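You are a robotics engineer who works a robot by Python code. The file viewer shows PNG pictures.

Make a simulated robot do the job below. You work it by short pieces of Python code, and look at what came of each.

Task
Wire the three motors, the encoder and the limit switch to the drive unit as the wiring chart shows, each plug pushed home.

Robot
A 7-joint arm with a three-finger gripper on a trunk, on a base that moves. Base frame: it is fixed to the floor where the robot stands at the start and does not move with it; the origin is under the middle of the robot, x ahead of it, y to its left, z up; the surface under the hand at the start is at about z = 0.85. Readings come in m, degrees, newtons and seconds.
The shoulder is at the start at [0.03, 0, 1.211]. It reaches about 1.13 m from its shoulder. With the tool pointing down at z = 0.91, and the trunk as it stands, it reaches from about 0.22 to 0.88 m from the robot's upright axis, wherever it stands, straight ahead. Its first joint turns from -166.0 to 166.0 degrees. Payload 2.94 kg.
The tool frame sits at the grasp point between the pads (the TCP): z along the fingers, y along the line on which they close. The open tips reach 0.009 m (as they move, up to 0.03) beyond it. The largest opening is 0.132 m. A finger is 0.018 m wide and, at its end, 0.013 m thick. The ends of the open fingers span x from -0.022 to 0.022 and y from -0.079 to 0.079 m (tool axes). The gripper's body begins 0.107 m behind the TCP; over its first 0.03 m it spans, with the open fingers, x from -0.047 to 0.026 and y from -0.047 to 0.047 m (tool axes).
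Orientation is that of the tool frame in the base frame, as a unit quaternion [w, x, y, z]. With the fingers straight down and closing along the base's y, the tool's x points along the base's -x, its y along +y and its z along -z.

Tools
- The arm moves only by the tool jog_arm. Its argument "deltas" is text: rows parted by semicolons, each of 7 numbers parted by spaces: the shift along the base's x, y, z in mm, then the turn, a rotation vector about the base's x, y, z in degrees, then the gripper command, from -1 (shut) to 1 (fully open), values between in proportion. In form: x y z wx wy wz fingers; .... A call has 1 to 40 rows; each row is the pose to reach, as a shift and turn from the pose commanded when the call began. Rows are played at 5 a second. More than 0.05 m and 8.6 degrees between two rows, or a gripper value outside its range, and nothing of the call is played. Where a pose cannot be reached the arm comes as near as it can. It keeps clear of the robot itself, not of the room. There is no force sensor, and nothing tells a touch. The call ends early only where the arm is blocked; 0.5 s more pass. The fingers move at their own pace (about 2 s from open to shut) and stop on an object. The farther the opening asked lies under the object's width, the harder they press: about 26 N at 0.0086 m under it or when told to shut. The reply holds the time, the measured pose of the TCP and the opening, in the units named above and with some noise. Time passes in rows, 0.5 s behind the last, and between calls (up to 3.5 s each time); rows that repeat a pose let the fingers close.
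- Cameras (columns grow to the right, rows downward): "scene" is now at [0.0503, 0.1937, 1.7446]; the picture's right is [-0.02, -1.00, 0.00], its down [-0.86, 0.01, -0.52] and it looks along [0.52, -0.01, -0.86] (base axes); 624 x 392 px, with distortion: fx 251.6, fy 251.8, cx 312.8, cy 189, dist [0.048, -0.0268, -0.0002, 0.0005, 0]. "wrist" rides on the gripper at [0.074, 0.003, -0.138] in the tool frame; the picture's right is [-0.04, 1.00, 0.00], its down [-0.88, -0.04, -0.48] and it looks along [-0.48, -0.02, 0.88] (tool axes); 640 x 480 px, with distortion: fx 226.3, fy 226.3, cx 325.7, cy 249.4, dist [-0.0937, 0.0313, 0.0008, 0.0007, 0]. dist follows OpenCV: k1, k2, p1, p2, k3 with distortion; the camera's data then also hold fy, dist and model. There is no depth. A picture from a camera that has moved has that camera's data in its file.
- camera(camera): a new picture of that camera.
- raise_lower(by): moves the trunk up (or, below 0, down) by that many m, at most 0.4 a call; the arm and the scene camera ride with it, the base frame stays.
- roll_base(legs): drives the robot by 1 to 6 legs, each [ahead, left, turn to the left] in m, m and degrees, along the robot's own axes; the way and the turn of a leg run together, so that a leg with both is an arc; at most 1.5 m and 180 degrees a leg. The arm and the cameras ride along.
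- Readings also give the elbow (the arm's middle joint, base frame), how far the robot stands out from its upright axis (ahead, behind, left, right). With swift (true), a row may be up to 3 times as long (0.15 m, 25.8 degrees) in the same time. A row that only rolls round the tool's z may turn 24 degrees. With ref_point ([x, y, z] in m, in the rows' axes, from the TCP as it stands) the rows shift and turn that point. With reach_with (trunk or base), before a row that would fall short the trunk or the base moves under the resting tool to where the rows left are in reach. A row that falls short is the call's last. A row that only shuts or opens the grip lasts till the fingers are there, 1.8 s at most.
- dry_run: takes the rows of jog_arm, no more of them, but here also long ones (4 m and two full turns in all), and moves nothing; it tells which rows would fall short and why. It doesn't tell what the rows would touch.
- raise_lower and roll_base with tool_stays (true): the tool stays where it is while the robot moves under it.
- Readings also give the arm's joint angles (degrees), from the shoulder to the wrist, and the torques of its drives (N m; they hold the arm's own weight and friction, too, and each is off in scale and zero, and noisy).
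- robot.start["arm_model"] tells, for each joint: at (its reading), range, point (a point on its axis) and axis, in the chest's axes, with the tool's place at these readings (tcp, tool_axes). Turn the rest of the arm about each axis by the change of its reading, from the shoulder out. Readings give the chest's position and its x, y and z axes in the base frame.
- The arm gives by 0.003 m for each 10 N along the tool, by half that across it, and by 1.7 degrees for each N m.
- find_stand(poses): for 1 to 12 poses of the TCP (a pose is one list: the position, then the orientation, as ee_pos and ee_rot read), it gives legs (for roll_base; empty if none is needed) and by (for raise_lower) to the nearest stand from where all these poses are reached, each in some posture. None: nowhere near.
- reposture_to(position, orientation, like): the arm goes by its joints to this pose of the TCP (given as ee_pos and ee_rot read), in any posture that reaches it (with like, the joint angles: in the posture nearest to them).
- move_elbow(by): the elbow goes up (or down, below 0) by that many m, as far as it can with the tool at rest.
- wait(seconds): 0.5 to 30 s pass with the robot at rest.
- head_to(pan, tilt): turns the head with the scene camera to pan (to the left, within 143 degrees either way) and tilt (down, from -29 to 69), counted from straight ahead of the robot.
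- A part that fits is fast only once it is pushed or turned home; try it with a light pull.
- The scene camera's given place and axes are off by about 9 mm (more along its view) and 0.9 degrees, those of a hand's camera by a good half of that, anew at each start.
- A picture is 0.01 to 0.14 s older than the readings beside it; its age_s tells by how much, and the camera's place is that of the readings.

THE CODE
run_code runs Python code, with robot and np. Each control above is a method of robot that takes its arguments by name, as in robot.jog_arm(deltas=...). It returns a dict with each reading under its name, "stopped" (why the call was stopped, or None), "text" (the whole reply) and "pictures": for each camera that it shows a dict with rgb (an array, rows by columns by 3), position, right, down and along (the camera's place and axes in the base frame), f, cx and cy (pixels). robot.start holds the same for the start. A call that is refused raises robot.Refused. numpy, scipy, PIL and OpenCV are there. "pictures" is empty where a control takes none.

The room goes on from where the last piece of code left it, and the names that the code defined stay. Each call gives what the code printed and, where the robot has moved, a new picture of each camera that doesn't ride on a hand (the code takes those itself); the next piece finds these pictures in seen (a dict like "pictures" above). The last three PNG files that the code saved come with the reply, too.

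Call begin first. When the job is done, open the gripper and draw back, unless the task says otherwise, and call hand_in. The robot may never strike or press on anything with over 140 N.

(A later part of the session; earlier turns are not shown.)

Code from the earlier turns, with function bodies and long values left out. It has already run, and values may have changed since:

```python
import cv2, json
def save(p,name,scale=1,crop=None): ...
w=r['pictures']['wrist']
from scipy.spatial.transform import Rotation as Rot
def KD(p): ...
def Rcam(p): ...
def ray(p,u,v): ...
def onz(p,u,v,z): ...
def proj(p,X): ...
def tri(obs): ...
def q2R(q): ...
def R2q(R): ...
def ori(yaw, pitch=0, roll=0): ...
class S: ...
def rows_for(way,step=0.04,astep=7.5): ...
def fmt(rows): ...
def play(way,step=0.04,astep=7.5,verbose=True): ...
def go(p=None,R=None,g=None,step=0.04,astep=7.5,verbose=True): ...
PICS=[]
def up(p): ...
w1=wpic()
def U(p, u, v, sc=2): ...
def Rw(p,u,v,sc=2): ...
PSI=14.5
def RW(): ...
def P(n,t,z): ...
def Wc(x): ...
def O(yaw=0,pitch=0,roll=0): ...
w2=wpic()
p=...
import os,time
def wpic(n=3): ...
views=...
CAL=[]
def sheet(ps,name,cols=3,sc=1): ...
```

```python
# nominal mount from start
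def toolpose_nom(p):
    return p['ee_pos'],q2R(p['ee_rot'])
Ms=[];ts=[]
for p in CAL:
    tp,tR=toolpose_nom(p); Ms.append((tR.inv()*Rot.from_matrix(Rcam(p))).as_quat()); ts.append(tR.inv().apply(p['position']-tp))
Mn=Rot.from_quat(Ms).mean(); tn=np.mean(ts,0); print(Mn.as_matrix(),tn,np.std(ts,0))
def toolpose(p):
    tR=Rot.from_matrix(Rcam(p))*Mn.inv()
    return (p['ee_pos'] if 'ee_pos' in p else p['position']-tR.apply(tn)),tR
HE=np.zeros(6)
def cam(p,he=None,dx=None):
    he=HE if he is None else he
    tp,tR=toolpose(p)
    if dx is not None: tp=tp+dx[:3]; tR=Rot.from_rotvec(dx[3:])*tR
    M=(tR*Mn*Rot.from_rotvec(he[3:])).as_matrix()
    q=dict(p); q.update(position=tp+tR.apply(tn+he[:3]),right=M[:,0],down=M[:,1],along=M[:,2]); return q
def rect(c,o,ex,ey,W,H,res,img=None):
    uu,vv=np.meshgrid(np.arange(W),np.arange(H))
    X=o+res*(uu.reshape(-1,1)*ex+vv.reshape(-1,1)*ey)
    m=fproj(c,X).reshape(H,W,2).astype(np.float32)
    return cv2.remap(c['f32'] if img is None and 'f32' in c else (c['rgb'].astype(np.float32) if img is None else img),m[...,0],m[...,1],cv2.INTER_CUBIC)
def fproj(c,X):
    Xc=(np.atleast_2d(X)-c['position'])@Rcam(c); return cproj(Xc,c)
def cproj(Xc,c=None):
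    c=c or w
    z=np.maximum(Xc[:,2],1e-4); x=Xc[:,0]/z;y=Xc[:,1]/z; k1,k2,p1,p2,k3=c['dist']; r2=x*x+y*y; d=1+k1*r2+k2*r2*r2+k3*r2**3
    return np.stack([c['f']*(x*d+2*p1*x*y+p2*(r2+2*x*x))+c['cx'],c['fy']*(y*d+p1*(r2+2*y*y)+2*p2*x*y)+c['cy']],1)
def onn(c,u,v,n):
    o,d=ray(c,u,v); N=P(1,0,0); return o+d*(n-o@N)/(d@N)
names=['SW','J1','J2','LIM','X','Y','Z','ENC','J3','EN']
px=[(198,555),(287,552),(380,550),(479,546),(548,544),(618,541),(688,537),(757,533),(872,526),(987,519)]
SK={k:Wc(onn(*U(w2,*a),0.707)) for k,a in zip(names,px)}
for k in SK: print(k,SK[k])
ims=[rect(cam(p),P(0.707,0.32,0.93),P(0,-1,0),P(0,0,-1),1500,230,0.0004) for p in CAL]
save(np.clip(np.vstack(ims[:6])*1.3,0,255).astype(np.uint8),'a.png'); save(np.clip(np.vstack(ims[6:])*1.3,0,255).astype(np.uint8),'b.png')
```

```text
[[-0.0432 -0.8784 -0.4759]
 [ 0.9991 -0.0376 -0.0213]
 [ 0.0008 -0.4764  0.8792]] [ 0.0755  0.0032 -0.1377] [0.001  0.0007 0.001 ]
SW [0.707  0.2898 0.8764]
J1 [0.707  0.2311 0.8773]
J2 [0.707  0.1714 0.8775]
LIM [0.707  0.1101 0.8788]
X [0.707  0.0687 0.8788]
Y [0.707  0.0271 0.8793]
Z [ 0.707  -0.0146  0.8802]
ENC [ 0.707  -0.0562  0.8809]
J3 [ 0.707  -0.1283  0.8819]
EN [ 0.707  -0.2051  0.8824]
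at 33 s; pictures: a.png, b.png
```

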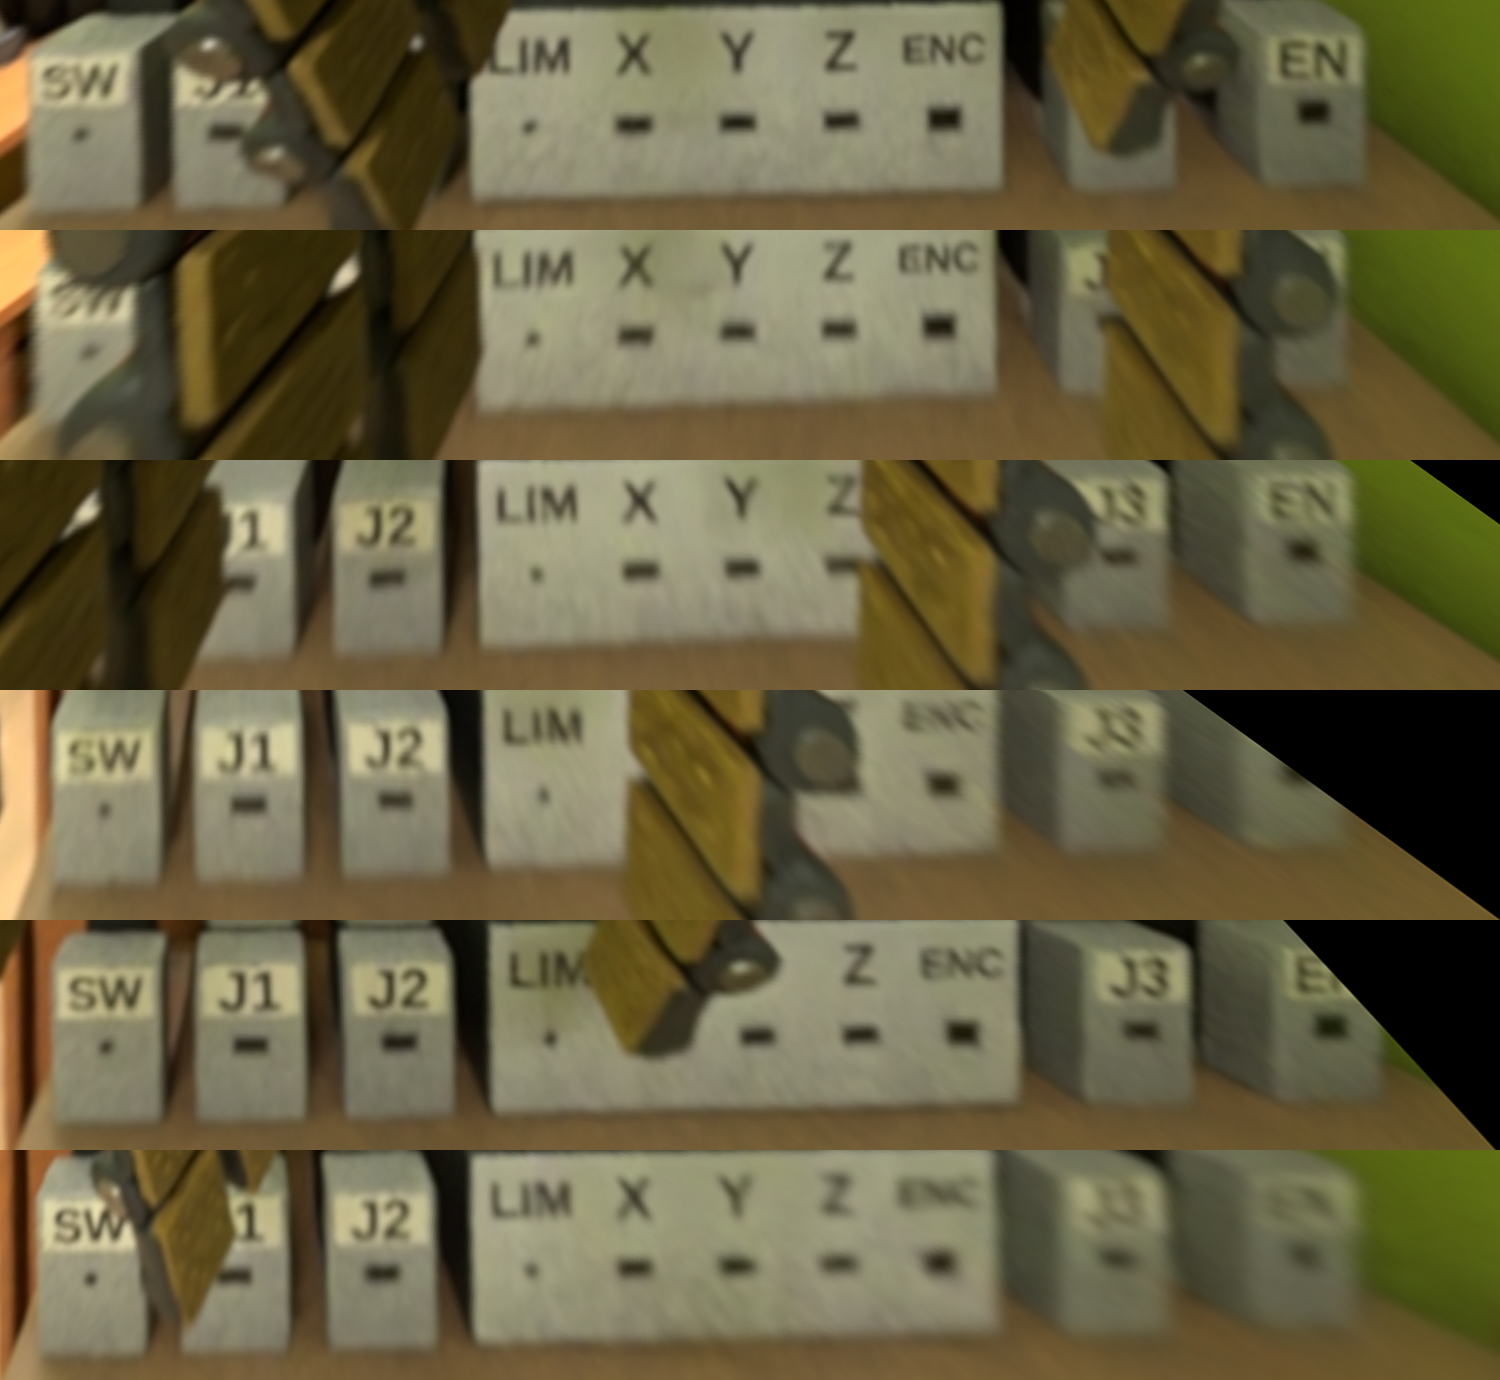

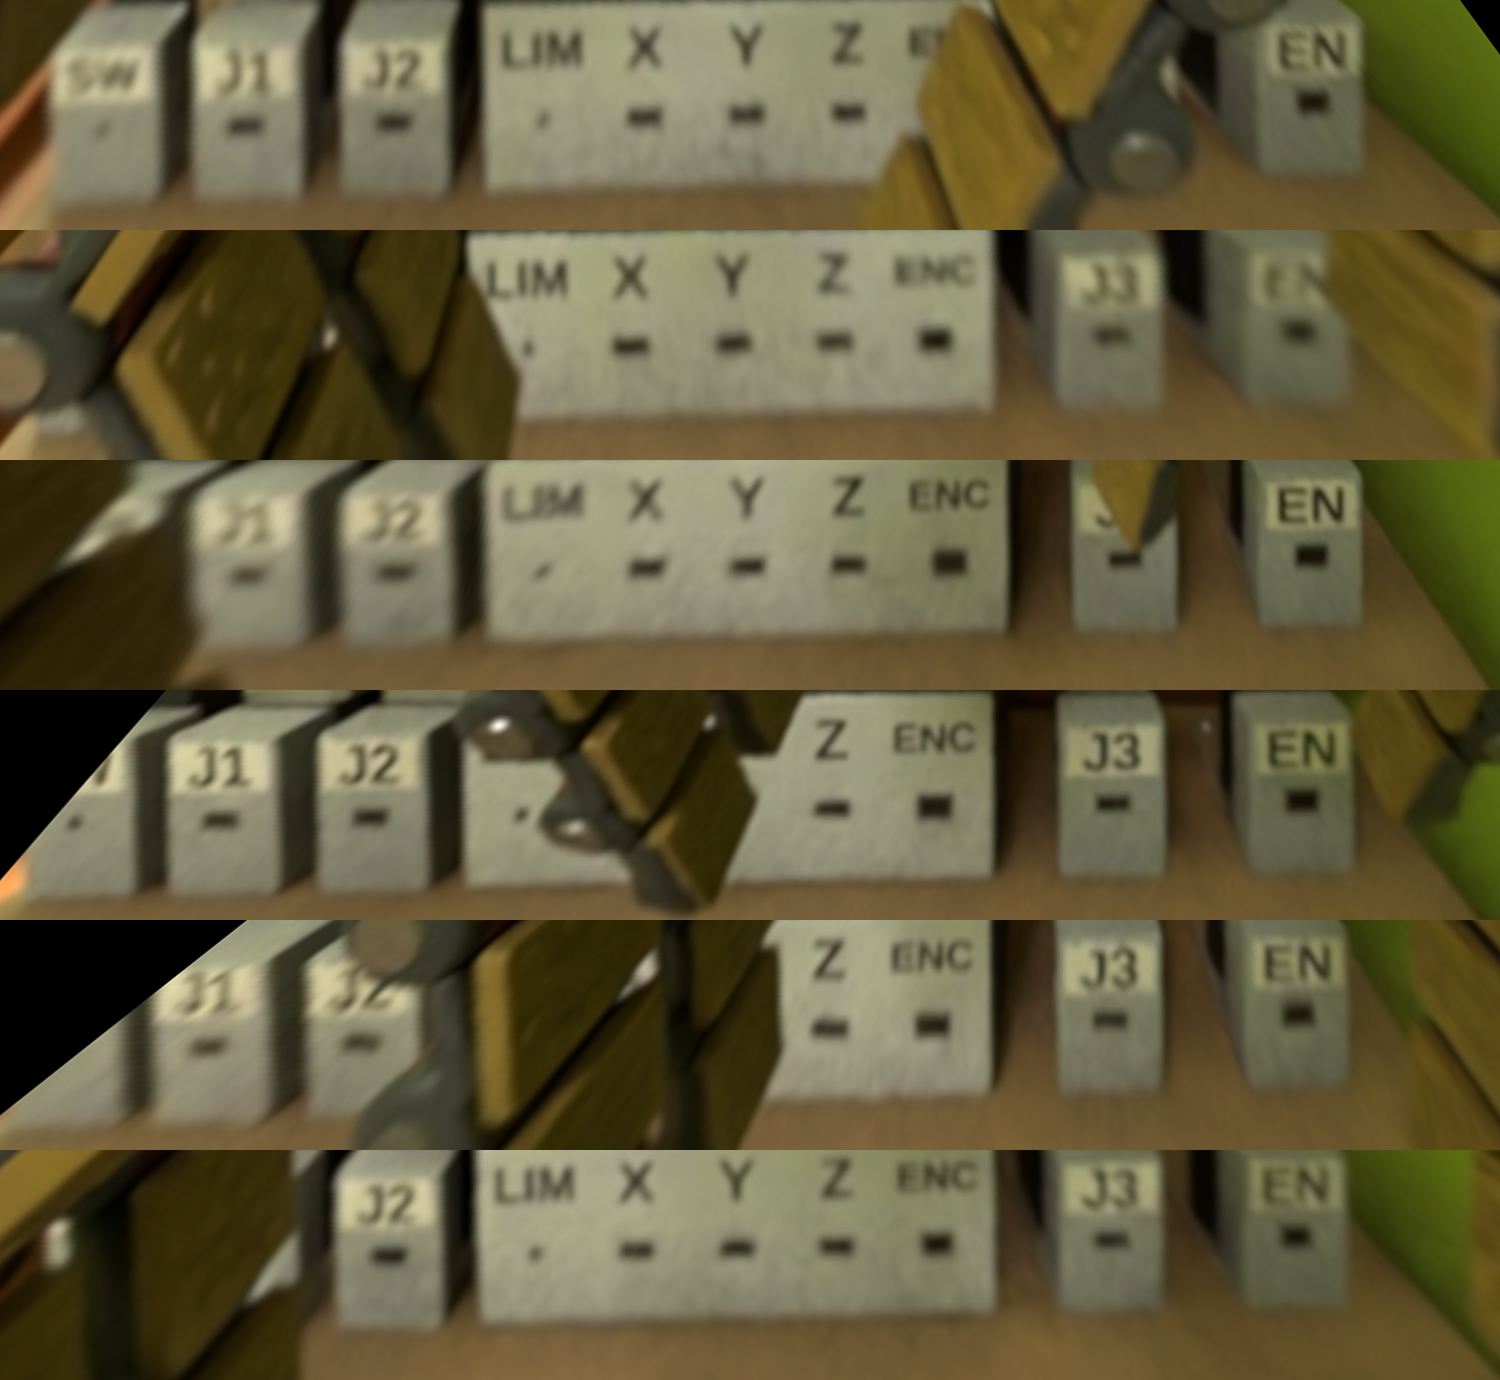

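```python
for p in CAL:
    tp,tR=toolpose(p); cp=p['position']-tR.apply(tn)
    print(np.round((p['ee_pos']-p['cmd'][0])*1000,1),np.round((cp-p['cmd'][0])*1000,1),np.round(np.degrees((tR*p['cmd'][1].inv()).as_rotvec()),2),np.round(np.degrees((q2R(p['ee_rot'])*p['cmd'][1].inv()).as_rotvec()),2))
from scipy.optimize import least_squares
from scipy.special import erf
SZ={k:(0.0125,0.005) for k in names}; SZ['SW']=SZ['LIM']=(0.0035,0.0035); SZ['ENC']=SZ['EN']=(0.012,0.008)
def gray(im): return im@np.array([.3,.6,.1],np.float32)
def det(c,k,X0=None,search=0.008):
    # find dark socket blob; returns raw pixel, quality
    X0=P(*SK[k]) if X0 is None else X0
    res=0.0004; ex,ey=P(0,-1,0),P(0,0,-1)
    for it,sr in enumerate([search,0.0]):
        W,H=81,61; o=X0-ex*res*40-ey*res*30
        uv=fproj(c,X0)[0]
        if not(8<uv[0]<632 and 8<uv[1]<472): return None
        im=rect(c,o,ex,ey,W,H,res); g=gray(im)
        if it==0:
            a,b=SZ[k]; gb=cv2.blur(g,(int(a/res)|1,int(b/res)|1)); gl=cv2.blur(g,(int(a/res+14)|1,int(b/res+14)|1))
            sc=gl-gb; m=int(sr/res); sub=sc[30-min(m,15):30+min(m,15)+1,40-m:40+m+1]; j,i=np.unravel_index(sub.argmax(),sub.shape)
            X0=X0+ex*res*(i-m)+ey*res*(j-min(m,15))
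    # fit in raw image: blurred rectangle
    uv=fproj(c,X0)[0]; J=np.array([fproj(c,X0+ex*1e-3)[0]-uv,fproj(c,X0+ey*1e-3)[0]-uv]).T; Ji=np.linalg.inv(J)
    a,b=np.array(SZ[k])*1000
    rad=int(np.abs(J).sum(1).max()*(a/2+5))+3
    uu,vv=np.meshgrid(np.arange(int(uv[0])-rad,int(uv[0])+rad+1),np.arange(int(uv[1])-rad,int(uv[1])+rad+1))
    L=np.stack([uu-uv[0],vv-uv[1]],-1)@Ji.T
    sg=np.sqrt((Ji**2).sum(1))
    ok=(np.abs(L[...,0])<a/2+min(2.8*sg[0]+1,7))&(np.abs(L[...,1])<b/2+min(2.8*sg[1]+1,6))&(uu>=0)&(uu<640)&(vv>=0)&(vv<480)
    I=c['f32'] if 'f32' in c else c['rgb'].astype(np.float32)
    col=I[vv[ok],uu[ok]]; y=gray(col); L=L[ok]
    if len(y)<15: return None
    def model(x):
        sx,sy=sg*x[4]*np.sqrt(2)
        return (x[2]+x[5]*L[:,0]+x[6]*L[:,1])*(1-x[3]*.25*(erf((L[:,0]-x[0]+a/2)/sx)-erf((L[:,0]-x[0]-a/2)/sx))*(erf((L[:,1]-x[1]+b/2)/sy)-erf((L[:,1]-x[1]-b/2)/sy)))
    f=least_squares(lambda x:model(x)-y,[0,0,np.percentile(y,80),.8,1.1,0,0])
    x=f.x; rms=np.sqrt(np.mean(f.fun**2))/max(x[2],1)
    br=col[y>np.median(y)].mean(0)
    good=rms<0.06 and .45<x[3]<1.6 and .6<x[4]<1.9 and abs(x[0])<3 and abs(x[1])<3 and br[2]/br[1]>.62 and abs(x[5])/x[2]<.015 and abs(x[6])/x[2]<.035
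    return dict(uv=uv+J@x[:2],good=good,rms=rms,x=x,br=br)
w2['ee_pos']=np.array([0.6051,0.1779,0.9713])
VW=CAL+[w2]
OBS=[]
for i,p in enumerate(VW):
    c=cam(p); out=[]
    for k in names:
        d=det(c,k)
        if d and d['good']: OBS.append((i,k,d['uv'])); out.append('%s(%.3f %.2f %.2f)'%(k,d['rms'],d['x'][3],d['x'][4]))
    print(i,*out)
```

```text
[-0.4 -1.3  1. ] [-0.1  0.4  1.4] [ 0.27  0.16 -0.08] [ 0.13  0.28 -0.23]
[ 1.1 -0.8  0.7] [ 1.4 -0.5 -0.4] [0.24 0.01 0.1 ] [ 0.24 -0.08  0.09]
[-1.9 -0.4  1.5] [-0.5 -0.9  2. ] [ 0.2  -0.06  0.07] [ 0.24 -0.08  0.09]
[-0.2  1.   3.2] [0.6 1.8 2.3] [ 0.26 -0.07  0.11] [ 0.24 -0.08  0.09]
[-1.1 -1.1  3.3] [-1.4 -0.2  1.7] [ 0.2   0.29 -0.23] [ 0.22  0.23 -0.21]
[ 0.6 -0.4  1.6] [-0.2 -1.1  1. ] [ 0.16  0.17 -0.14] [ 0.33  0.1  -0.12]
[-0.1  0.7  2.6] [0.2 0.4 3.2] [-0.04 -0.09 -0.17] [-0.07 -0.17 -0.26]
[-0.3 -0.5  0. ] [-0.3 -0.9  0.6] [ 0.14 -0.    0.03] [0.21 0.06 0.21]
[ 0.2 -1.5  0.3] [-1.2 -1.6  0.8] [0.18 0.09 0.12] [0.17 0.04 0.11]
[ 2.  -0.7  0. ] [ 0.5 -2.   1.7] [0.25 0.16 0.19] [0.23 0.23 0.26]
[ 0.2 -1.8  0. ] [ 1.8 -2.2 -1.3] [0.13 0.13 0.09] [-0.01  0.11 -0.02]
[ 2.2 -1.3  1.1] [ 0.5 -2.1  1.5] [0.05 0.03 0.04] [0.1  0.13 0.09]
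0 SW(0.018 1.12 1.12) LIM(0.024 1.10 1.24) X(0.041 1.01 1.29) Y(0.038 0.99 1.16) Z(0.037 0.97 1.18) ENC(0.039 0.93 1.19) EN(0.021 0.89 1.16)
1 SW(0.027 1.25 1.08) LIM(0.021 1.17 1.19)
2 J2(0.045 0.77 1.04) LIM(0.015 0.92 1.11) X(0.037 0.91 1.12) Y(0.026 0.95 1.14)
3 J1(0.038 0.81 1.01) J2(0.024 0.75 0.97)
4 J2(0.033 0.99 1.24) LIM(0.019 1.23 1.24) Y(0.023 1.03 1.32) Z(0.032 1.00 1.19) ENC(0.032 0.93 1.25) J3(0.027 0.92 1.23) EN(0.027 0.84 1.23)
5 SW(0.016 0.96 1.09) J2(0.027 0.90 1.14) LIM(0.015 1.07 1.17) X(0.020 0.94 1.11) Y(0.021 0.99 1.16) Z(0.019 0.86 1.09) ENC(0.028 0.88 1.16) J3(0.027 0.86 1.18) EN(0.025 0.49 1.00)
6 SW(0.016 0.76 1.01) J1(0.028 0.81 0.96) J2(0.023 0.87 1.00) LIM(0.012 0.90 1.16) X(0.028 0.88 1.05) Y(0.034 0.85 1.06) Z(0.018 0.86 1.03) EN(0.028 0.79 0.98)
7 X(0.038 0.94 1.04) Y(0.027 1.00 1.17) Z(0.030 0.87 1.06) ENC(0.024 0.90 1.05) J3(0.026 0.74 1.00) EN(0.021 0.72 1.02)
8 J1(0.021 0.73 1.01) J2(0.027 0.81 1.04) LIM(0.026 0.89 0.96) X(0.039 0.92 1.07) Y(0.031 0.92 1.09) Z(0.031 0.91 1.10) ENC(0.038 0.99 1.52) J3(0.054 0.81 1.06)
9 J1(0.029 0.82 1.11) J2(0.024 0.93 1.22) LIM(0.046 0.95 1.00) Z(0.032 0.90 1.15) ENC(0.049 0.95 1.32) J3(0.027 0.86 1.10) EN(0.031 0.90 1.21)
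10 J1(0.027 0.76 1.01) J2(0.027 0.88 1.16) Z(0.041 1.00 1.19) ENC(0.046 0.84 1.09) J3(0.029 0.82 1.07)
11
12 SW(0.025 1.11 1.12) J1(0.036 0.90 1.21) LIM(0.013 0.94 1.14) X(0.031 0.95 1.30) Y(0.039 1.04 1.30) Z(0.029 1.04 1.31) ENC(0.045 0.94 1.22) J3(0.026 0.95 1.23) EN(0.026 0.88 1.19)
at 33 s; pictures: none, as the robot has not moved
```

```python
tn=np.array([0.0752,0.003,-0.1378])
def toolpose(p):
    tR=Rot.from_matrix(Rcam(p))*Mn.inv()
    cp=p['position']-tR.apply(tn)
    if 'ee_pos' in p: cp=(cp+p['ee_pos'])/2
    if 'ee_rot' in p: tR=Rot.from_rotvec(0.4*(q2R(p['ee_rot'])*tR.inv()).as_rotvec())*tR
    return cp,tR
# gripper mask (open): pixels that hardly change
st=np.std([p['f32']/gray(p['f32']).mean() for p in CAL],0).mean(-1)
mask=np.full((480,640),255,np.uint8)
for poly in [[(0,0),(640,0),(640,20),(545,20),(580,135),(445,255),(405,225),(465,60),(180,65),(150,110),(230,215),(222,282),(180,278),(25,195),(55,20),(0,20)]]:
    cv2.fillPoly(mask,[np.array([(639-x,479-y) for x,y in poly],np.int32)],0)
sift=cv2.SIFT_create(contrastThreshold=0.015)
FE=[]
for p in VW:
    g=gray(p['f32']); g=np.clip(g/np.percentile(g,99.5)*255,0,255).astype(np.uint8)
    k,d=sift.detectAndCompute(g,mask); 
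    sel=[i for i,q in enumerate(k) if q.size<9]
    FE.append((np.array([k[i].pt for i in sel])-0.25,d[sel]))
print([len(f[0]) for f in FE])
CS=[cam(p) for p in VW]
par={}
def fnd(a):
    while par.setdefault(a,a)!=a: a=par[a]
    return a
bf=cv2.BFMatcher()
for i in range(len(VW)):
    for j in range(i+1,len(VW)):
        for m,n in bf.knnMatch(FE[i][1],FE[j][1],k=2):
            if m.distance<0.72*n.distance:
                X,e=tri([(CS[i],*FE[i][0][m.queryIdx]),(CS[j],*FE[j][0][m.trainIdx])])
                if np.abs(e).max()<3.5 and (X-CS[i]['position'])@CS[i]['along']>0.1: par[fnd((i,m.queryIdx))]=fnd((j,m.trainIdx))
tr={}
for a in list(par): tr.setdefault(fnd(a),[]).append(a)
TR=[]
for t in tr.values():
    d={}
    for i,k in t: d.setdefault(i,[]).append(FE[i][0][k])
    if len(d)>=3 and all(np.ptp(v,axis=0).max()<1 for v in d.values()):
        ob=[(i,v[0]) for i,v in d.items()]
        X,e=tri([(CS[i],*uv) for i,uv in ob])
        if np.abs(e).max()<5 and np.linalg.norm(X-CS[0]['position'])<2.5: TR.append((X,ob))
print(len(TR),sum(len(t[1]) for t in TR))
from scipy.sparse import lil_matrix
def BA(VW,OBS,TR,he0,sp=0.0006,sr=0.1):
    nv=len(VW); pts=[P(*SK[k]) for k in names]+[t[0] for t in TR]
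    ob=[(i,names.index(k),uv,0.15) for i,k,uv in OBS]+[(i,10+j,uv,0.45) for j,t in enumerate(TR) for i,uv in t[1]]
    vi=np.array([o[0] for o in ob]);pi=np.array([o[1] for o in ob]);uv=np.array([o[2] for o in ob]);sg=np.array([o[3] for o in ob])
    TP=np.array([toolpose(p)[0] for p in VW]); TRr=Rot.from_quat([toolpose(p)[1].as_quat() for p in VW])
    def res(x):
        he=x[:6]*1e-3; dx=x[6:6+6*nv].reshape(-1,6)*1e-3; X=x[6+6*nv:].reshape(-1,3)*1e-3
        R=Rot.from_rotvec(dx[:,3:])*TRr; C=TP+dx[:,:3]+R.apply(tn+he[:3]); M=R*Mn*Rot.from_rotvec(he[3:])
        e=(cproj(M[vi].inv().apply(X[pi]-C[vi]))-uv)/sg[:,None]
        n=np.linalg.norm(e,axis=1,keepdims=True)+1e-9; e=e*np.sqrt(4*np.log1p(n*n/4))/n
        return np.concatenate([he/np.r_[[.004]*3,[.008]*3],(dx/np.r_[[sp]*3,[np.radians(sr)]*3]).ravel(),e.ravel()])
    x=np.r_[he0*1e3,np.zeros(6*nv),np.ravel(pts)*1e3]
    n0=6+6*nv
    Sp=lil_matrix((n0+2*len(ob),len(x)),dtype=int)
    for i in range(n0): Sp[i,i]=1
    for k in range(len(ob)):
        Sp[n0+2*k:n0+2*k+2,:6]=1;Sp[n0+2*k:n0+2*k+2,6+6*vi[k]:12+6*vi[k]]=1;Sp[n0+2*k:n0+2*k+2,n0+3*pi[k]:n0+3*pi[k]+3]=1
    from scipy.optimize._numdiff import approx_derivative,group_columns
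    gr=group_columns(Sp); lam=1e-3; r=res(x)
    for it in range(60):
        J=approx_derivative(res,x,method='2-point',abs_step=1e-4,sparsity=(Sp,gr)); H=(J.T@J).toarray(); g=J.T@r
        while True:
            d=-np.linalg.solve(H+lam*np.diag(np.diag(H))+1e-9*np.eye(len(x)),g); r2=res(x+d)
            if r2@r2<r@r or lam>1e4: break
            lam*=5
        dc=r@r-r2@r2; x=x+d;r=r2;lam/=10
        if dc<1e-3: break
    C=np.linalg.inv(H+1e-9*np.eye(len(x))); sd=np.sqrt(np.diag(C))
    e=r[n0:].reshape(-1,2)*sg[:,None]
    print('it',it,'cost',r@r,len(r),'sock rms',np.sqrt((e[:len(OBS)]**2).mean()),'feat rms',np.sqrt((e[len(OBS):]**2).mean()))
    print('he',x[:6],'sd',sd[:6])
    return x[:6]*1e-3,x[6:n0].reshape(-1,6)*1e-3,x[n0:].reshape(-1,3)*1e-3,sd[n0:].reshape(-1,3)
he,dx,X,sd=BA(VW,OBS,TR,np.zeros(6))
print(dx*1e3)
for k,x,s_ in zip(names,X,sd): print(k,Wc(x),s_)
```

```text
Traceback (most recent call last):
  File "code10", line 17, in <module>
    g=gray(p['f32']); g=np.clip(g/np.percentile(g,99.5)*255,0,255).astype(np.uint8)
           ~^^^^^^^
KeyError: 'f32'
at 33 s; pictures: none, as the robot has not moved
```

```python
w2['f32']=w2['rgb'].astype(np.float32)
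FE=[]
for p in VW:
    g=gray(p['f32']); g=np.clip(g/np.percentile(g,99.5)*255,0,255).astype(np.uint8)
    k,d=sift.detectAndCompute(g,mask); 
    sel=[i for i,q in enumerate(k) if q.size<9]
    FE.append((np.array([k[i].pt for i in sel])-0.25,d[sel]))
print([len(f[0]) for f in FE])
CS=[cam(p) for p in VW]
par={}
def fnd(a):
    while par.setdefault(a,a)!=a: a=par[a]
    return a
bf=cv2.BFMatcher()
for i in range(len(VW)):
    for j in range(i+1,len(VW)):
        for m,n in bf.knnMatch(FE[i][1],FE[j][1],k=2):
            if m.distance<0.72*n.distance:
                X,e=tri([(CS[i],*FE[i][0][m.queryIdx]),(CS[j],*FE[j][0][m.trainIdx])])
                if np.abs(e).max()<3.5 and (X-CS[i]['position'])@CS[i]['along']>0.1: par[fnd((i,m.queryIdx))]=fnd((j,m.trainIdx))
tr={}
for a in list(par): tr.setdefault(fnd(a),[]).append(a)
TR=[]
for t in tr.values():
    d={}
    for i,k in t: d.setdefault(i,[]).append(FE[i][0][k])
    if len(d)>=3 and all(np.ptp(v,axis=0).max()<1 for v in d.values()):
        ob=[(i,v[0]) for i,v in d.items()]
        X,e=tri([(CS[i],*uv) for i,uv in ob])
        if np.abs(e).max()<5 and np.linalg.norm(X-CS[0]['position'])<2.5: TR.append((X,ob))
print(len(TR),sum(len(t[1]) for t in TR))
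from scipy.sparse import lil_matrix
from scipy.optimize._numdiff import approx_derivative,group_columns
def BA(VW,OBS,TR,he0,sp=0.0006,sr=0.1):
    nv=len(VW); pts=[P(*SK[k]) for k in names]+[t[0] for t in TR]
    ob=[(i,names.index(k),uv,0.15) for i,k,uv in OBS]+[(i,10+j,uv,0.45) for j,t in enumerate(TR) for i,uv in t[1]]
    vi=np.array([o[0] for o in ob]);pi=np.array([o[1] for o in ob]);uv=np.array([o[2] for o in ob]);sg=np.array([o[3] for o in ob])
    TP=np.array([toolpose(p)[0] for p in VW]); TRr=Rot.from_quat([toolpose(p)[1].as_quat() for p in VW])
    def res(x):
        he=x[:6]*1e-3; dx=x[6:6+6*nv].reshape(-1,6)*1e-3; X=x[6+6*nv:].reshape(-1,3)*1e-3
        R=Rot.from_rotvec(dx[:,3:])*TRr; C=TP+dx[:,:3]+R.apply(tn+he[:3]); M=R*Mn*Rot.from_rotvec(he[3:])
        e=(cproj(M[vi].inv().apply(X[pi]-C[vi]))-uv)/sg[:,None]
        n=np.linalg.norm(e,axis=1,keepdims=True)+1e-9; e=e*np.sqrt(4*np.log1p(n*n/4))/n
        return np.concatenate([he/np.r_[[.004]*3,[.008]*3],(dx/np.r_[[sp]*3,[np.radians(sr)]*3]).ravel(),e.ravel()])
    x=np.r_[he0*1e3,np.zeros(6*nv),np.ravel(pts)*1e3]
    n0=6+6*nv
    Sp=lil_matrix((n0+2*len(ob),len(x)),dtype=int)
    for i in range(n0): Sp[i,i]=1
    for k in range(len(ob)):
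        Sp[n0+2*k:n0+2*k+2,:6]=1;Sp[n0+2*k:n0+2*k+2,6+6*vi[k]:12+6*vi[k]]=1;Sp[n0+2*k:n0+2*k+2,n0+3*pi[k]:n0+3*pi[k]+3]=1
    gr=group_columns(Sp); lam=1e-3; r=res(x)
    for it in range(60):
        J=approx_derivative(res,x,method='2-point',abs_step=1e-4,sparsity=(Sp,gr)); H=(J.T@J).toarray(); g=J.T@r
        while True:
            d=-np.linalg.solve(H+lam*np.diag(np.diag(H))+1e-9*np.eye(len(x)),g); r2=res(x+d)
            if r2@r2<r@r or lam>1e4: break
            lam*=5
        dc=r@r-r2@r2; x=x+d;r=r2;lam/=10
        if dc<1e-3: break
    C=np.linalg.inv(H+1e-9*np.eye(len(x))); sd=np.sqrt(np.diag(C))
    e=r[n0:].reshape(-1,2)*sg[:,None]
    print('it',it,'cost',r@r,len(r),'sock rms',np.sqrt((e[:len(OBS)]**2).mean()),'feat rms',np.sqrt((e[len(OBS):]**2).mean()))
    print('he',x[:6],'sd',sd[:6])
    return x[:6]*1e-3,x[6:n0].reshape(-1,6)*1e-3,x[n0:].reshape(-1,3)*1e-3,sd[n0:].reshape(-1,3)
he,dx,X,sd=BA(VW,OBS,TR,np.zeros(6))
print(dx*1e3)
for k,x,s_ in zip(names,X,sd): print(k,Wc(x),s_)
```

```text
[590, 399, 572, 616, 813, 708, 780, 639, 699, 567, 439, 602, 881]
333 1359
it 33 cost 1364.4760380869907 2950 sock rms 0.08910276844115293 feat rms 0.30774598906763095
he [-7.4565  0.8008 10.9238  1.505   7.2864  2.6783] sd [0.7322 0.8153 0.7912 1.9315 1.3367 1.4026]
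[[ 0.4224 -0.0777  0.5409 -0.0876 -1.036   0.9023]
 [-0.8269  0.0102 -0.33    2.0319 -1.0608  0.3682]
 [ 0.3016  0.0215 -0.2455  0.8616 -0.0962  0.3864]
 [-0.5769 -0.2817  0.0556 -1.1309  2.6038  0.1478]
 [ 0.1877  0.4181 -0.7068 -0.431   0.5903  0.5736]
 [ 0.1541 -0.0716  0.4304 -0.7661 -1.0295  0.0686]
 [ 0.0173 -0.1572  0.3559 -0.1723  0.5951  1.4102]
 [ 0.3301  0.4699  0.5713 -0.6007 -0.2749 -2.0945]
 [-0.2274  0.5553 -0.4706 -0.075  -1.1651 -0.3438]
 [-0.3683  0.1651 -0.5133  0.9652 -1.9577 -1.1837]
 [ 0.5918  0.0419  0.0535 -0.4949  0.64   -1.1413]
 [-0.3873 -0.2745  0.1261  0.0569  1.2336 -0.1627]
 [ 0.3997 -0.7982  0.1467 -0.1108  0.2749  0.8852]]
SW [0.7081 0.2783 0.8801] [0.7407 0.8778 0.9387]
J1 [0.7089 0.2233 0.8802] [0.7054 0.834  0.9079]
J2 [0.7097 0.1662 0.8803] [0.68   0.7818 0.8764]
LIM [0.7104 0.1082 0.8805] [0.6677 0.7652 0.867 ]
X [0.7112 0.0681 0.8804] [0.6834 0.7599 0.8776]
Y [0.7117 0.0281 0.8806] [0.6751 0.7566 0.8661]
Z [ 0.7121 -0.012   0.8808] [0.6741 0.7606 0.8634]
ENC [ 0.7127 -0.0519  0.8809] [0.6838 0.7697 0.8714]
J3 [ 0.7135 -0.1218  0.8812] [0.7201 0.7999 0.8985]
EN [ 0.7145 -0.1966  0.8815] [0.8134 0.8721 0.9443]
at 33 s; pictures: none, as the robot has not moved
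```

```python
HE=he.copy(); SKB={k:x for k,x in zip(names,X)}; XF=X[10:].copy()
Wp=np.array([Wc(x) for x in X[:10]]); sl=np.polyfit(Wp[:,1],Wp[:,0],1); PSI=PSI-np.degrees(np.arctan(sl[0])); print(PSI)
SK={k:Wc(x) for k,x in SKB.items()}
for k in SK: print(k,SK[k])
go(P(0.50,0.0,0.96),O(0,0))
GP=[]
def g_of(wd): return wd/0.132*2-1
for wd in [0.07,0.045,0.03,0.02]:
    go(g=g_of(wd)); p=wpic(); GP.append(p); print(wd,p['w'])
save(np.vstack([np.hstack([up(p)[40:340,170:470] for p in GP[:2]]),np.hstack([up(p)[40:340,170:470] for p in GP[2:]])]),'a.png',2.5)
```

```text
15.270881207719412
SW [0.7118 0.2688 0.8801]
J1 [0.7118 0.2137 0.8802]
J2 [0.7119 0.1567 0.8803]
LIM [0.7118 0.0986 0.8805]
X [0.712  0.0585 0.8804]
Y [0.712  0.0185 0.8806]
Z [ 0.7119 -0.0216  0.8808]
ENC [ 0.7119 -0.0615  0.8809]
J3 [ 0.7118 -0.1314  0.8812]
EN [ 0.7118 -0.2062  0.8815]
t 34.4 pos [0.4839, 0.1311, 0.9611] err mm [ 1.6 -0.6  1.1] rot err [-0.13  0.1  -0.32] w 0.132
t 36.4 pos [0.4839, 0.1313, 0.9612] err mm [ 1.6 -0.4  1.2] rot err [ 0.26 -0.2   0.02] w 0.0695
0.07 0.0695
t 37.9 pos [0.484, 0.1303, 0.9621] err mm [ 1.7 -1.4  2.1] rot err [ 0.24 -0.08  0.02] w 0.0443
0.045 0.0443
t 39.2 pos [0.4839, 0.1299, 0.962] err mm [ 1.6 -1.8  2. ] rot err [ 0.13 -0.1   0.02] w 0.0296
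0.03 0.0296
t 40.5 pos [0.484, 0.1299, 0.9623] err mm [ 1.7 -1.8  2.3] rot err [0.11 0.02 0.02] w 0.0195
0.02 0.0195
at 41 s; pictures: scene, a.png
```

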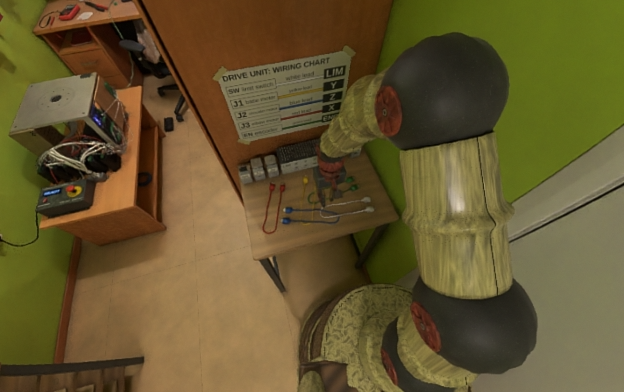

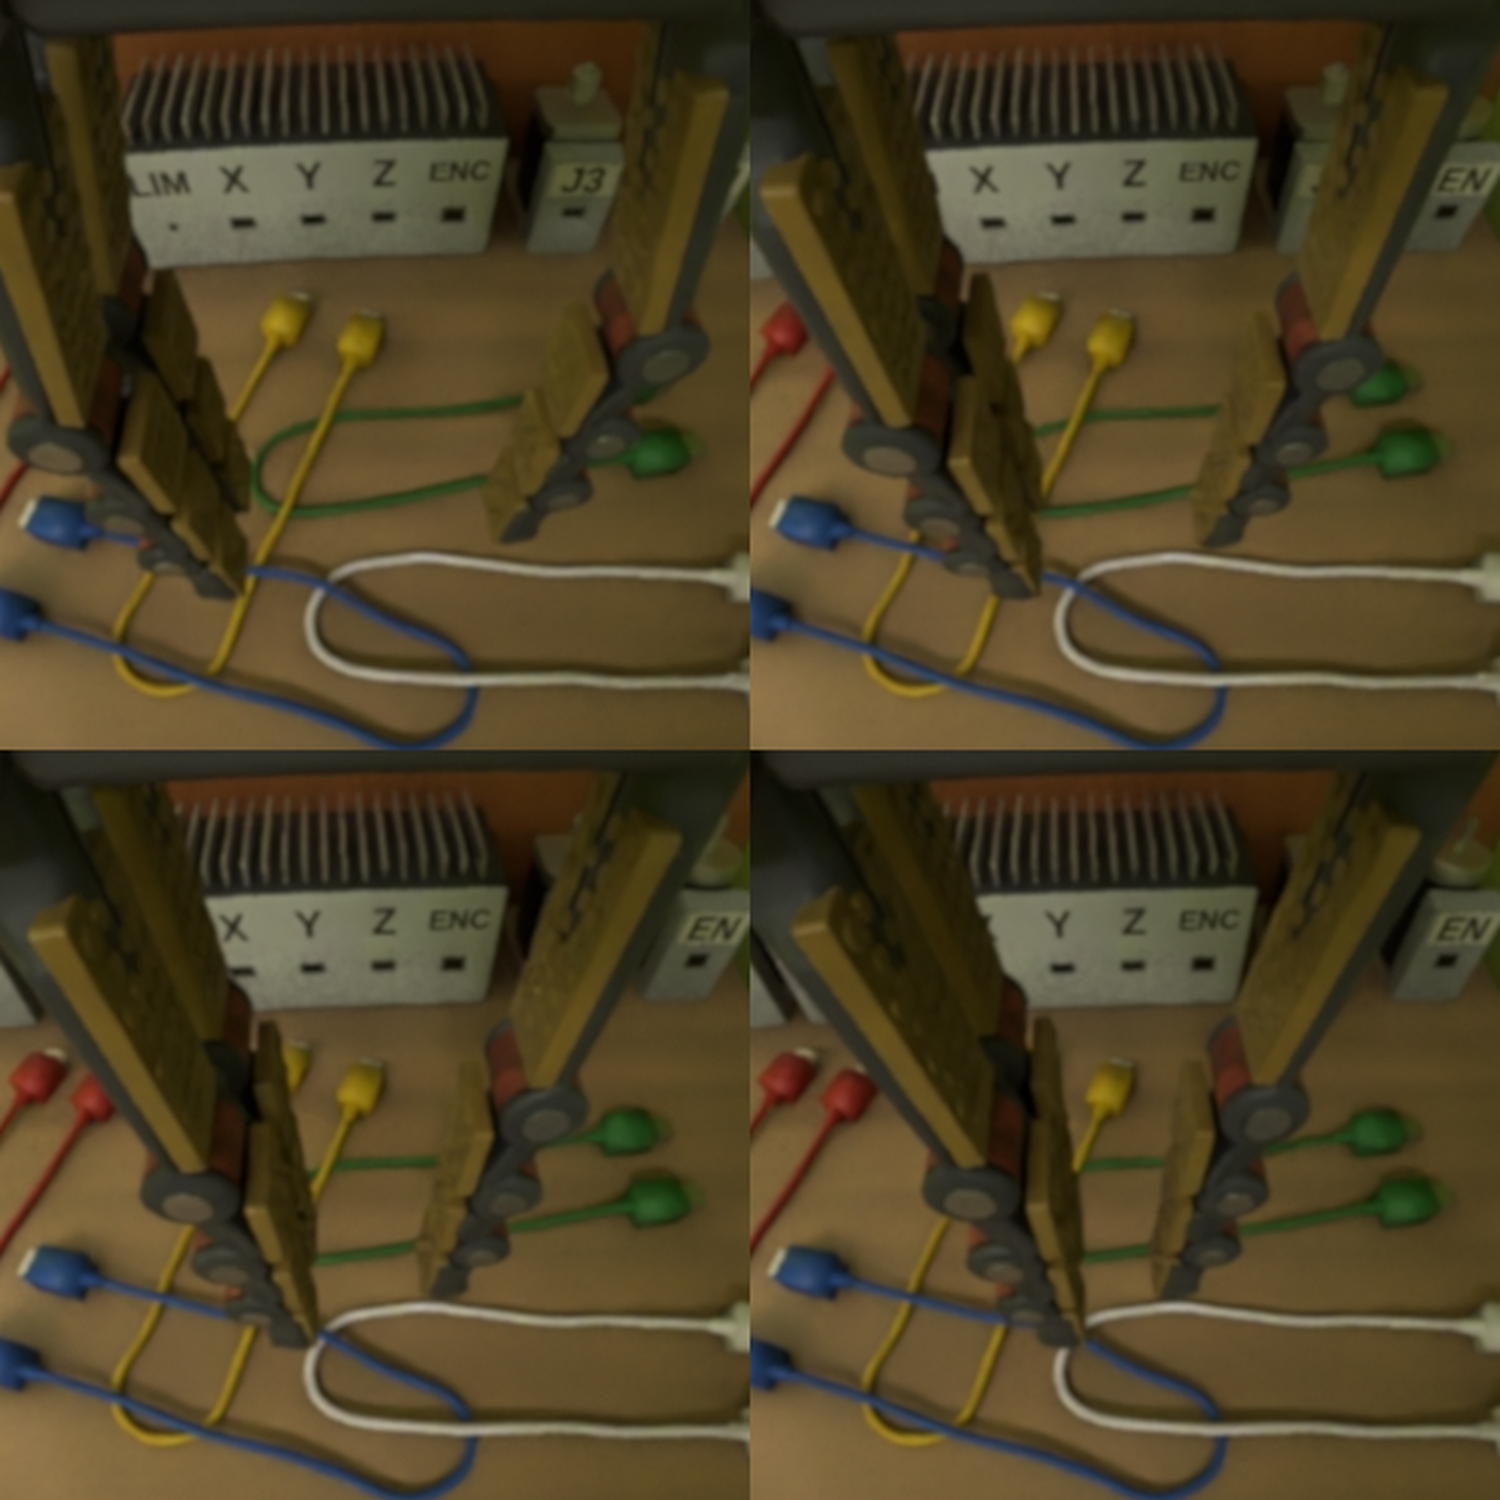

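```python
def camT():
    M=(Mn*Rot.from_rotvec(HE[3:])).as_matrix(); q={k:w[k] for k in ('f','fy','cx','cy','dist')}; q.update(position=tn+HE[:3],right=M[:,0],down=M[:,1],along=M[:,2]); return q
def onax(c,u,v,ax,val):
    o,d=ray(c,u,v); return o+d*(val-o[ax])/d[ax]
CT=camT(); print(CT['position'])
for n,uv,x in [('thumb',(843,487),.009),('fing',(421,545),.022),('fing far',(436,469),-.004),('thumb far',(825,441),-.009)]:
    a=U(CT,*uv); print(n,onax(*a,0,x),onax(*a,2,0.009),onax(*a,1,0.066*np.sign(x if 0 else (1 if 'fing' in n else -1))))
for wd,a,b in [(69.5,(503,543),(243,597)),(44.3,(1203-750,547),(1041-750,597)),(29.6,(428,1298-750),(318,1346-750)),(19.5,(410,547),(333,595))]:
    f=lambda uv:U(CT,(uv[0]+.5)/2.5-.5+170,(uv[1]+.5)/2.5-.5+40,1)
    print(wd,onax(*f(a),0,.009),onax(*f(b),0,.022))
def ortho(p,z,n0=0.74,n1=0.36,t0=0.32,t1=-0.30,res=0.0005,c=None):
    return np.clip(rect(c or cam(p),P(n0,t0,z),P(0,-1,0),P(-1,0,0),int((t0-t1)/res),int((n0-n1)/res),res),0,255).astype(np.uint8)
go(P(0.56,0.02,1.02),O(0,-20),1); m0=wpic()
save(np.clip(ortho(m0,0.858)*1.3,0,255).astype(np.uint8),'a.png')
```

```text
[ 0.0677  0.0038 -0.1269]
thumb [ 0.009  -0.0694  0.0072] [ 0.0082 -0.0705  0.009 ] [ 0.0118 -0.066   0.0008]
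fing [0.022  0.0683 0.0094] [0.0221 0.0681 0.009 ] [0.0237 0.066  0.0045]
fing far [-0.004   0.0666  0.0072] [-0.0049  0.0674  0.009 ] [-0.0033  0.066   0.006 ]
thumb far [-0.009  -0.0679  0.0075] [-0.0099 -0.0687  0.009 ] [-0.0069 -0.066   0.0039]
69.5 [ 0.009  -0.0399  0.0277] [0.022  0.0353 0.027 ]
44.3 [ 0.009  -0.0252  0.029 ] [0.022  0.0221 0.0287]
29.6 [ 0.009  -0.0178  0.0289] [0.022  0.0145 0.0288]
19.5 [ 0.009  -0.0124  0.0274] [0.022  0.0102 0.0284]
t 42.7 pos [0.5344, 0.168, 1.022] err mm [-0.6  1.2  2. ] rot err [-0.08 -0.02  0.15] w 0.1003
at 43 s; pictures: scene, a.png
```

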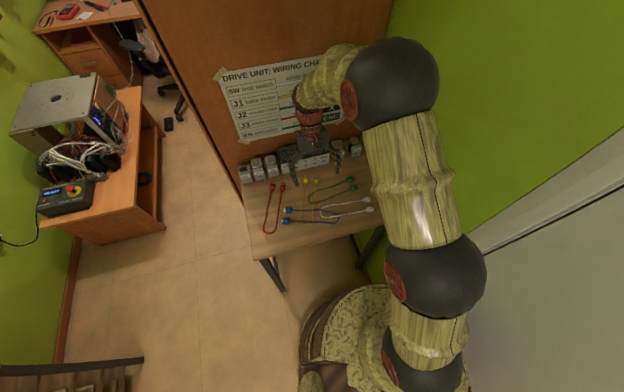

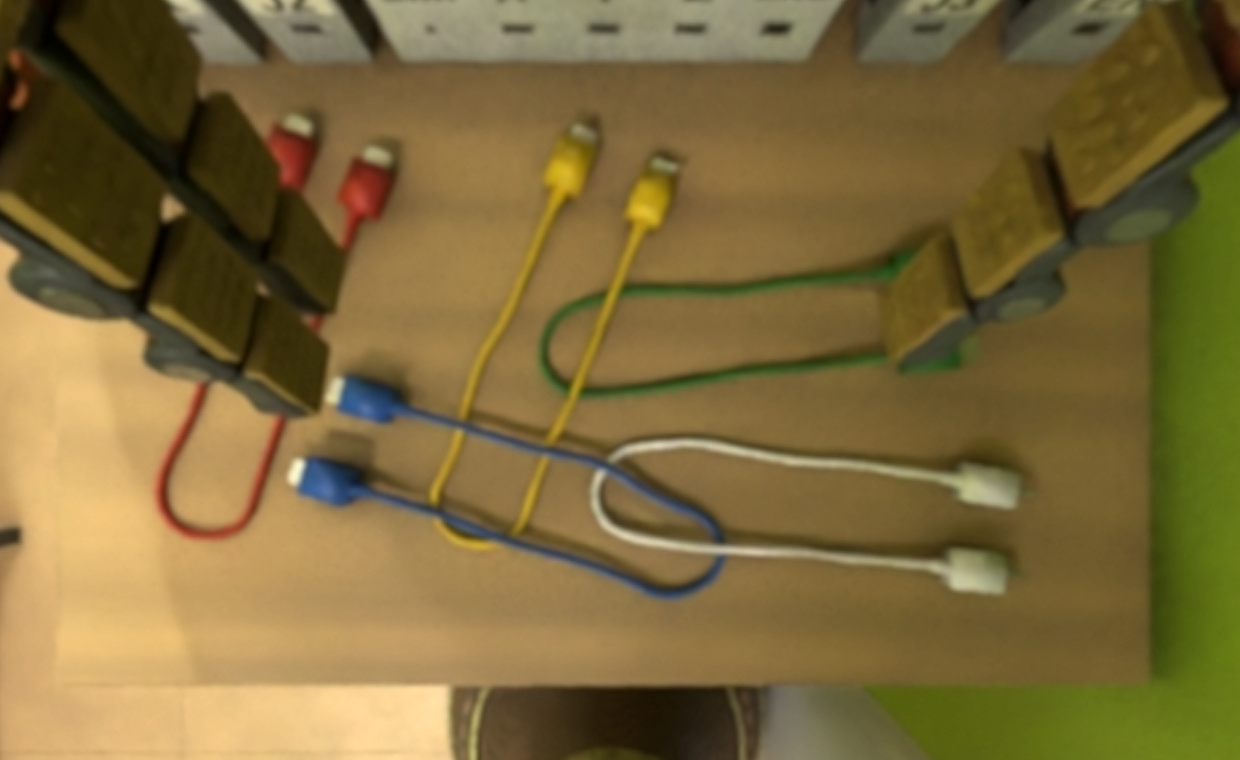

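```python
w['ee_pos']=np.array([0.4488,0.29,1.2075])
cw,cw1=cam(w),cam(w1)
X_,e=tri([Rw(cw,137,570),U(cw1,1108,740)]); print('switch corner',Wc(X_),e)
X_,e=tri([Rw(cw,37,486),U(cw1,1240,940)]); print('switch corner?',Wc(X_),e)
XW=np.array([Wc(x) for x in XF]); sel=XW[(XW[:,2]>0.96)&(XW[:,0]<0.9)&(XW[:,0]>0.7)&(abs(XW[:,1])<0.3)]; print('chart n',np.percentile(sel[:,0],[10,50,90]))
nb=np.median(sel[:,0])
ims=[np.clip(rect(cam(p),P(nb,0.0,1.15),P(0,-1,0),P(0,0,-1),400,330,0.001)*1.4,0,255).astype(np.uint8) for p in (CAL[9],CAL[10],w1,CAL[7])]
save(np.vstack([np.hstack(ims[:2]),np.hstack(ims[2:])]),'a.png',1.5)
ims=[np.clip(ortho(p,0.856,0.62,0.42,0.14,-0.08,0.0003)*1.3,0,255).astype(np.uint8) for p in (m0,CAL[8],CAL[11],CAL[1])]
save(np.vstack([np.hstack(ims[:2]),np.hstack(ims[2:])]),'b.png')
```

```text
switch corner [ 0.5183 -0.2691  1.0626] [array([ 0.1851, -0.5974]), array([0.1574, 0.9703])]
switch corner? [ 0.4412 -0.1983  1.105 ] [array([ 0.0272, -0.3939]), array([0.6888, 1.2749])]
chart n [0.817  0.8181 0.8194]
at 43 s; pictures: a.png, b.png
```

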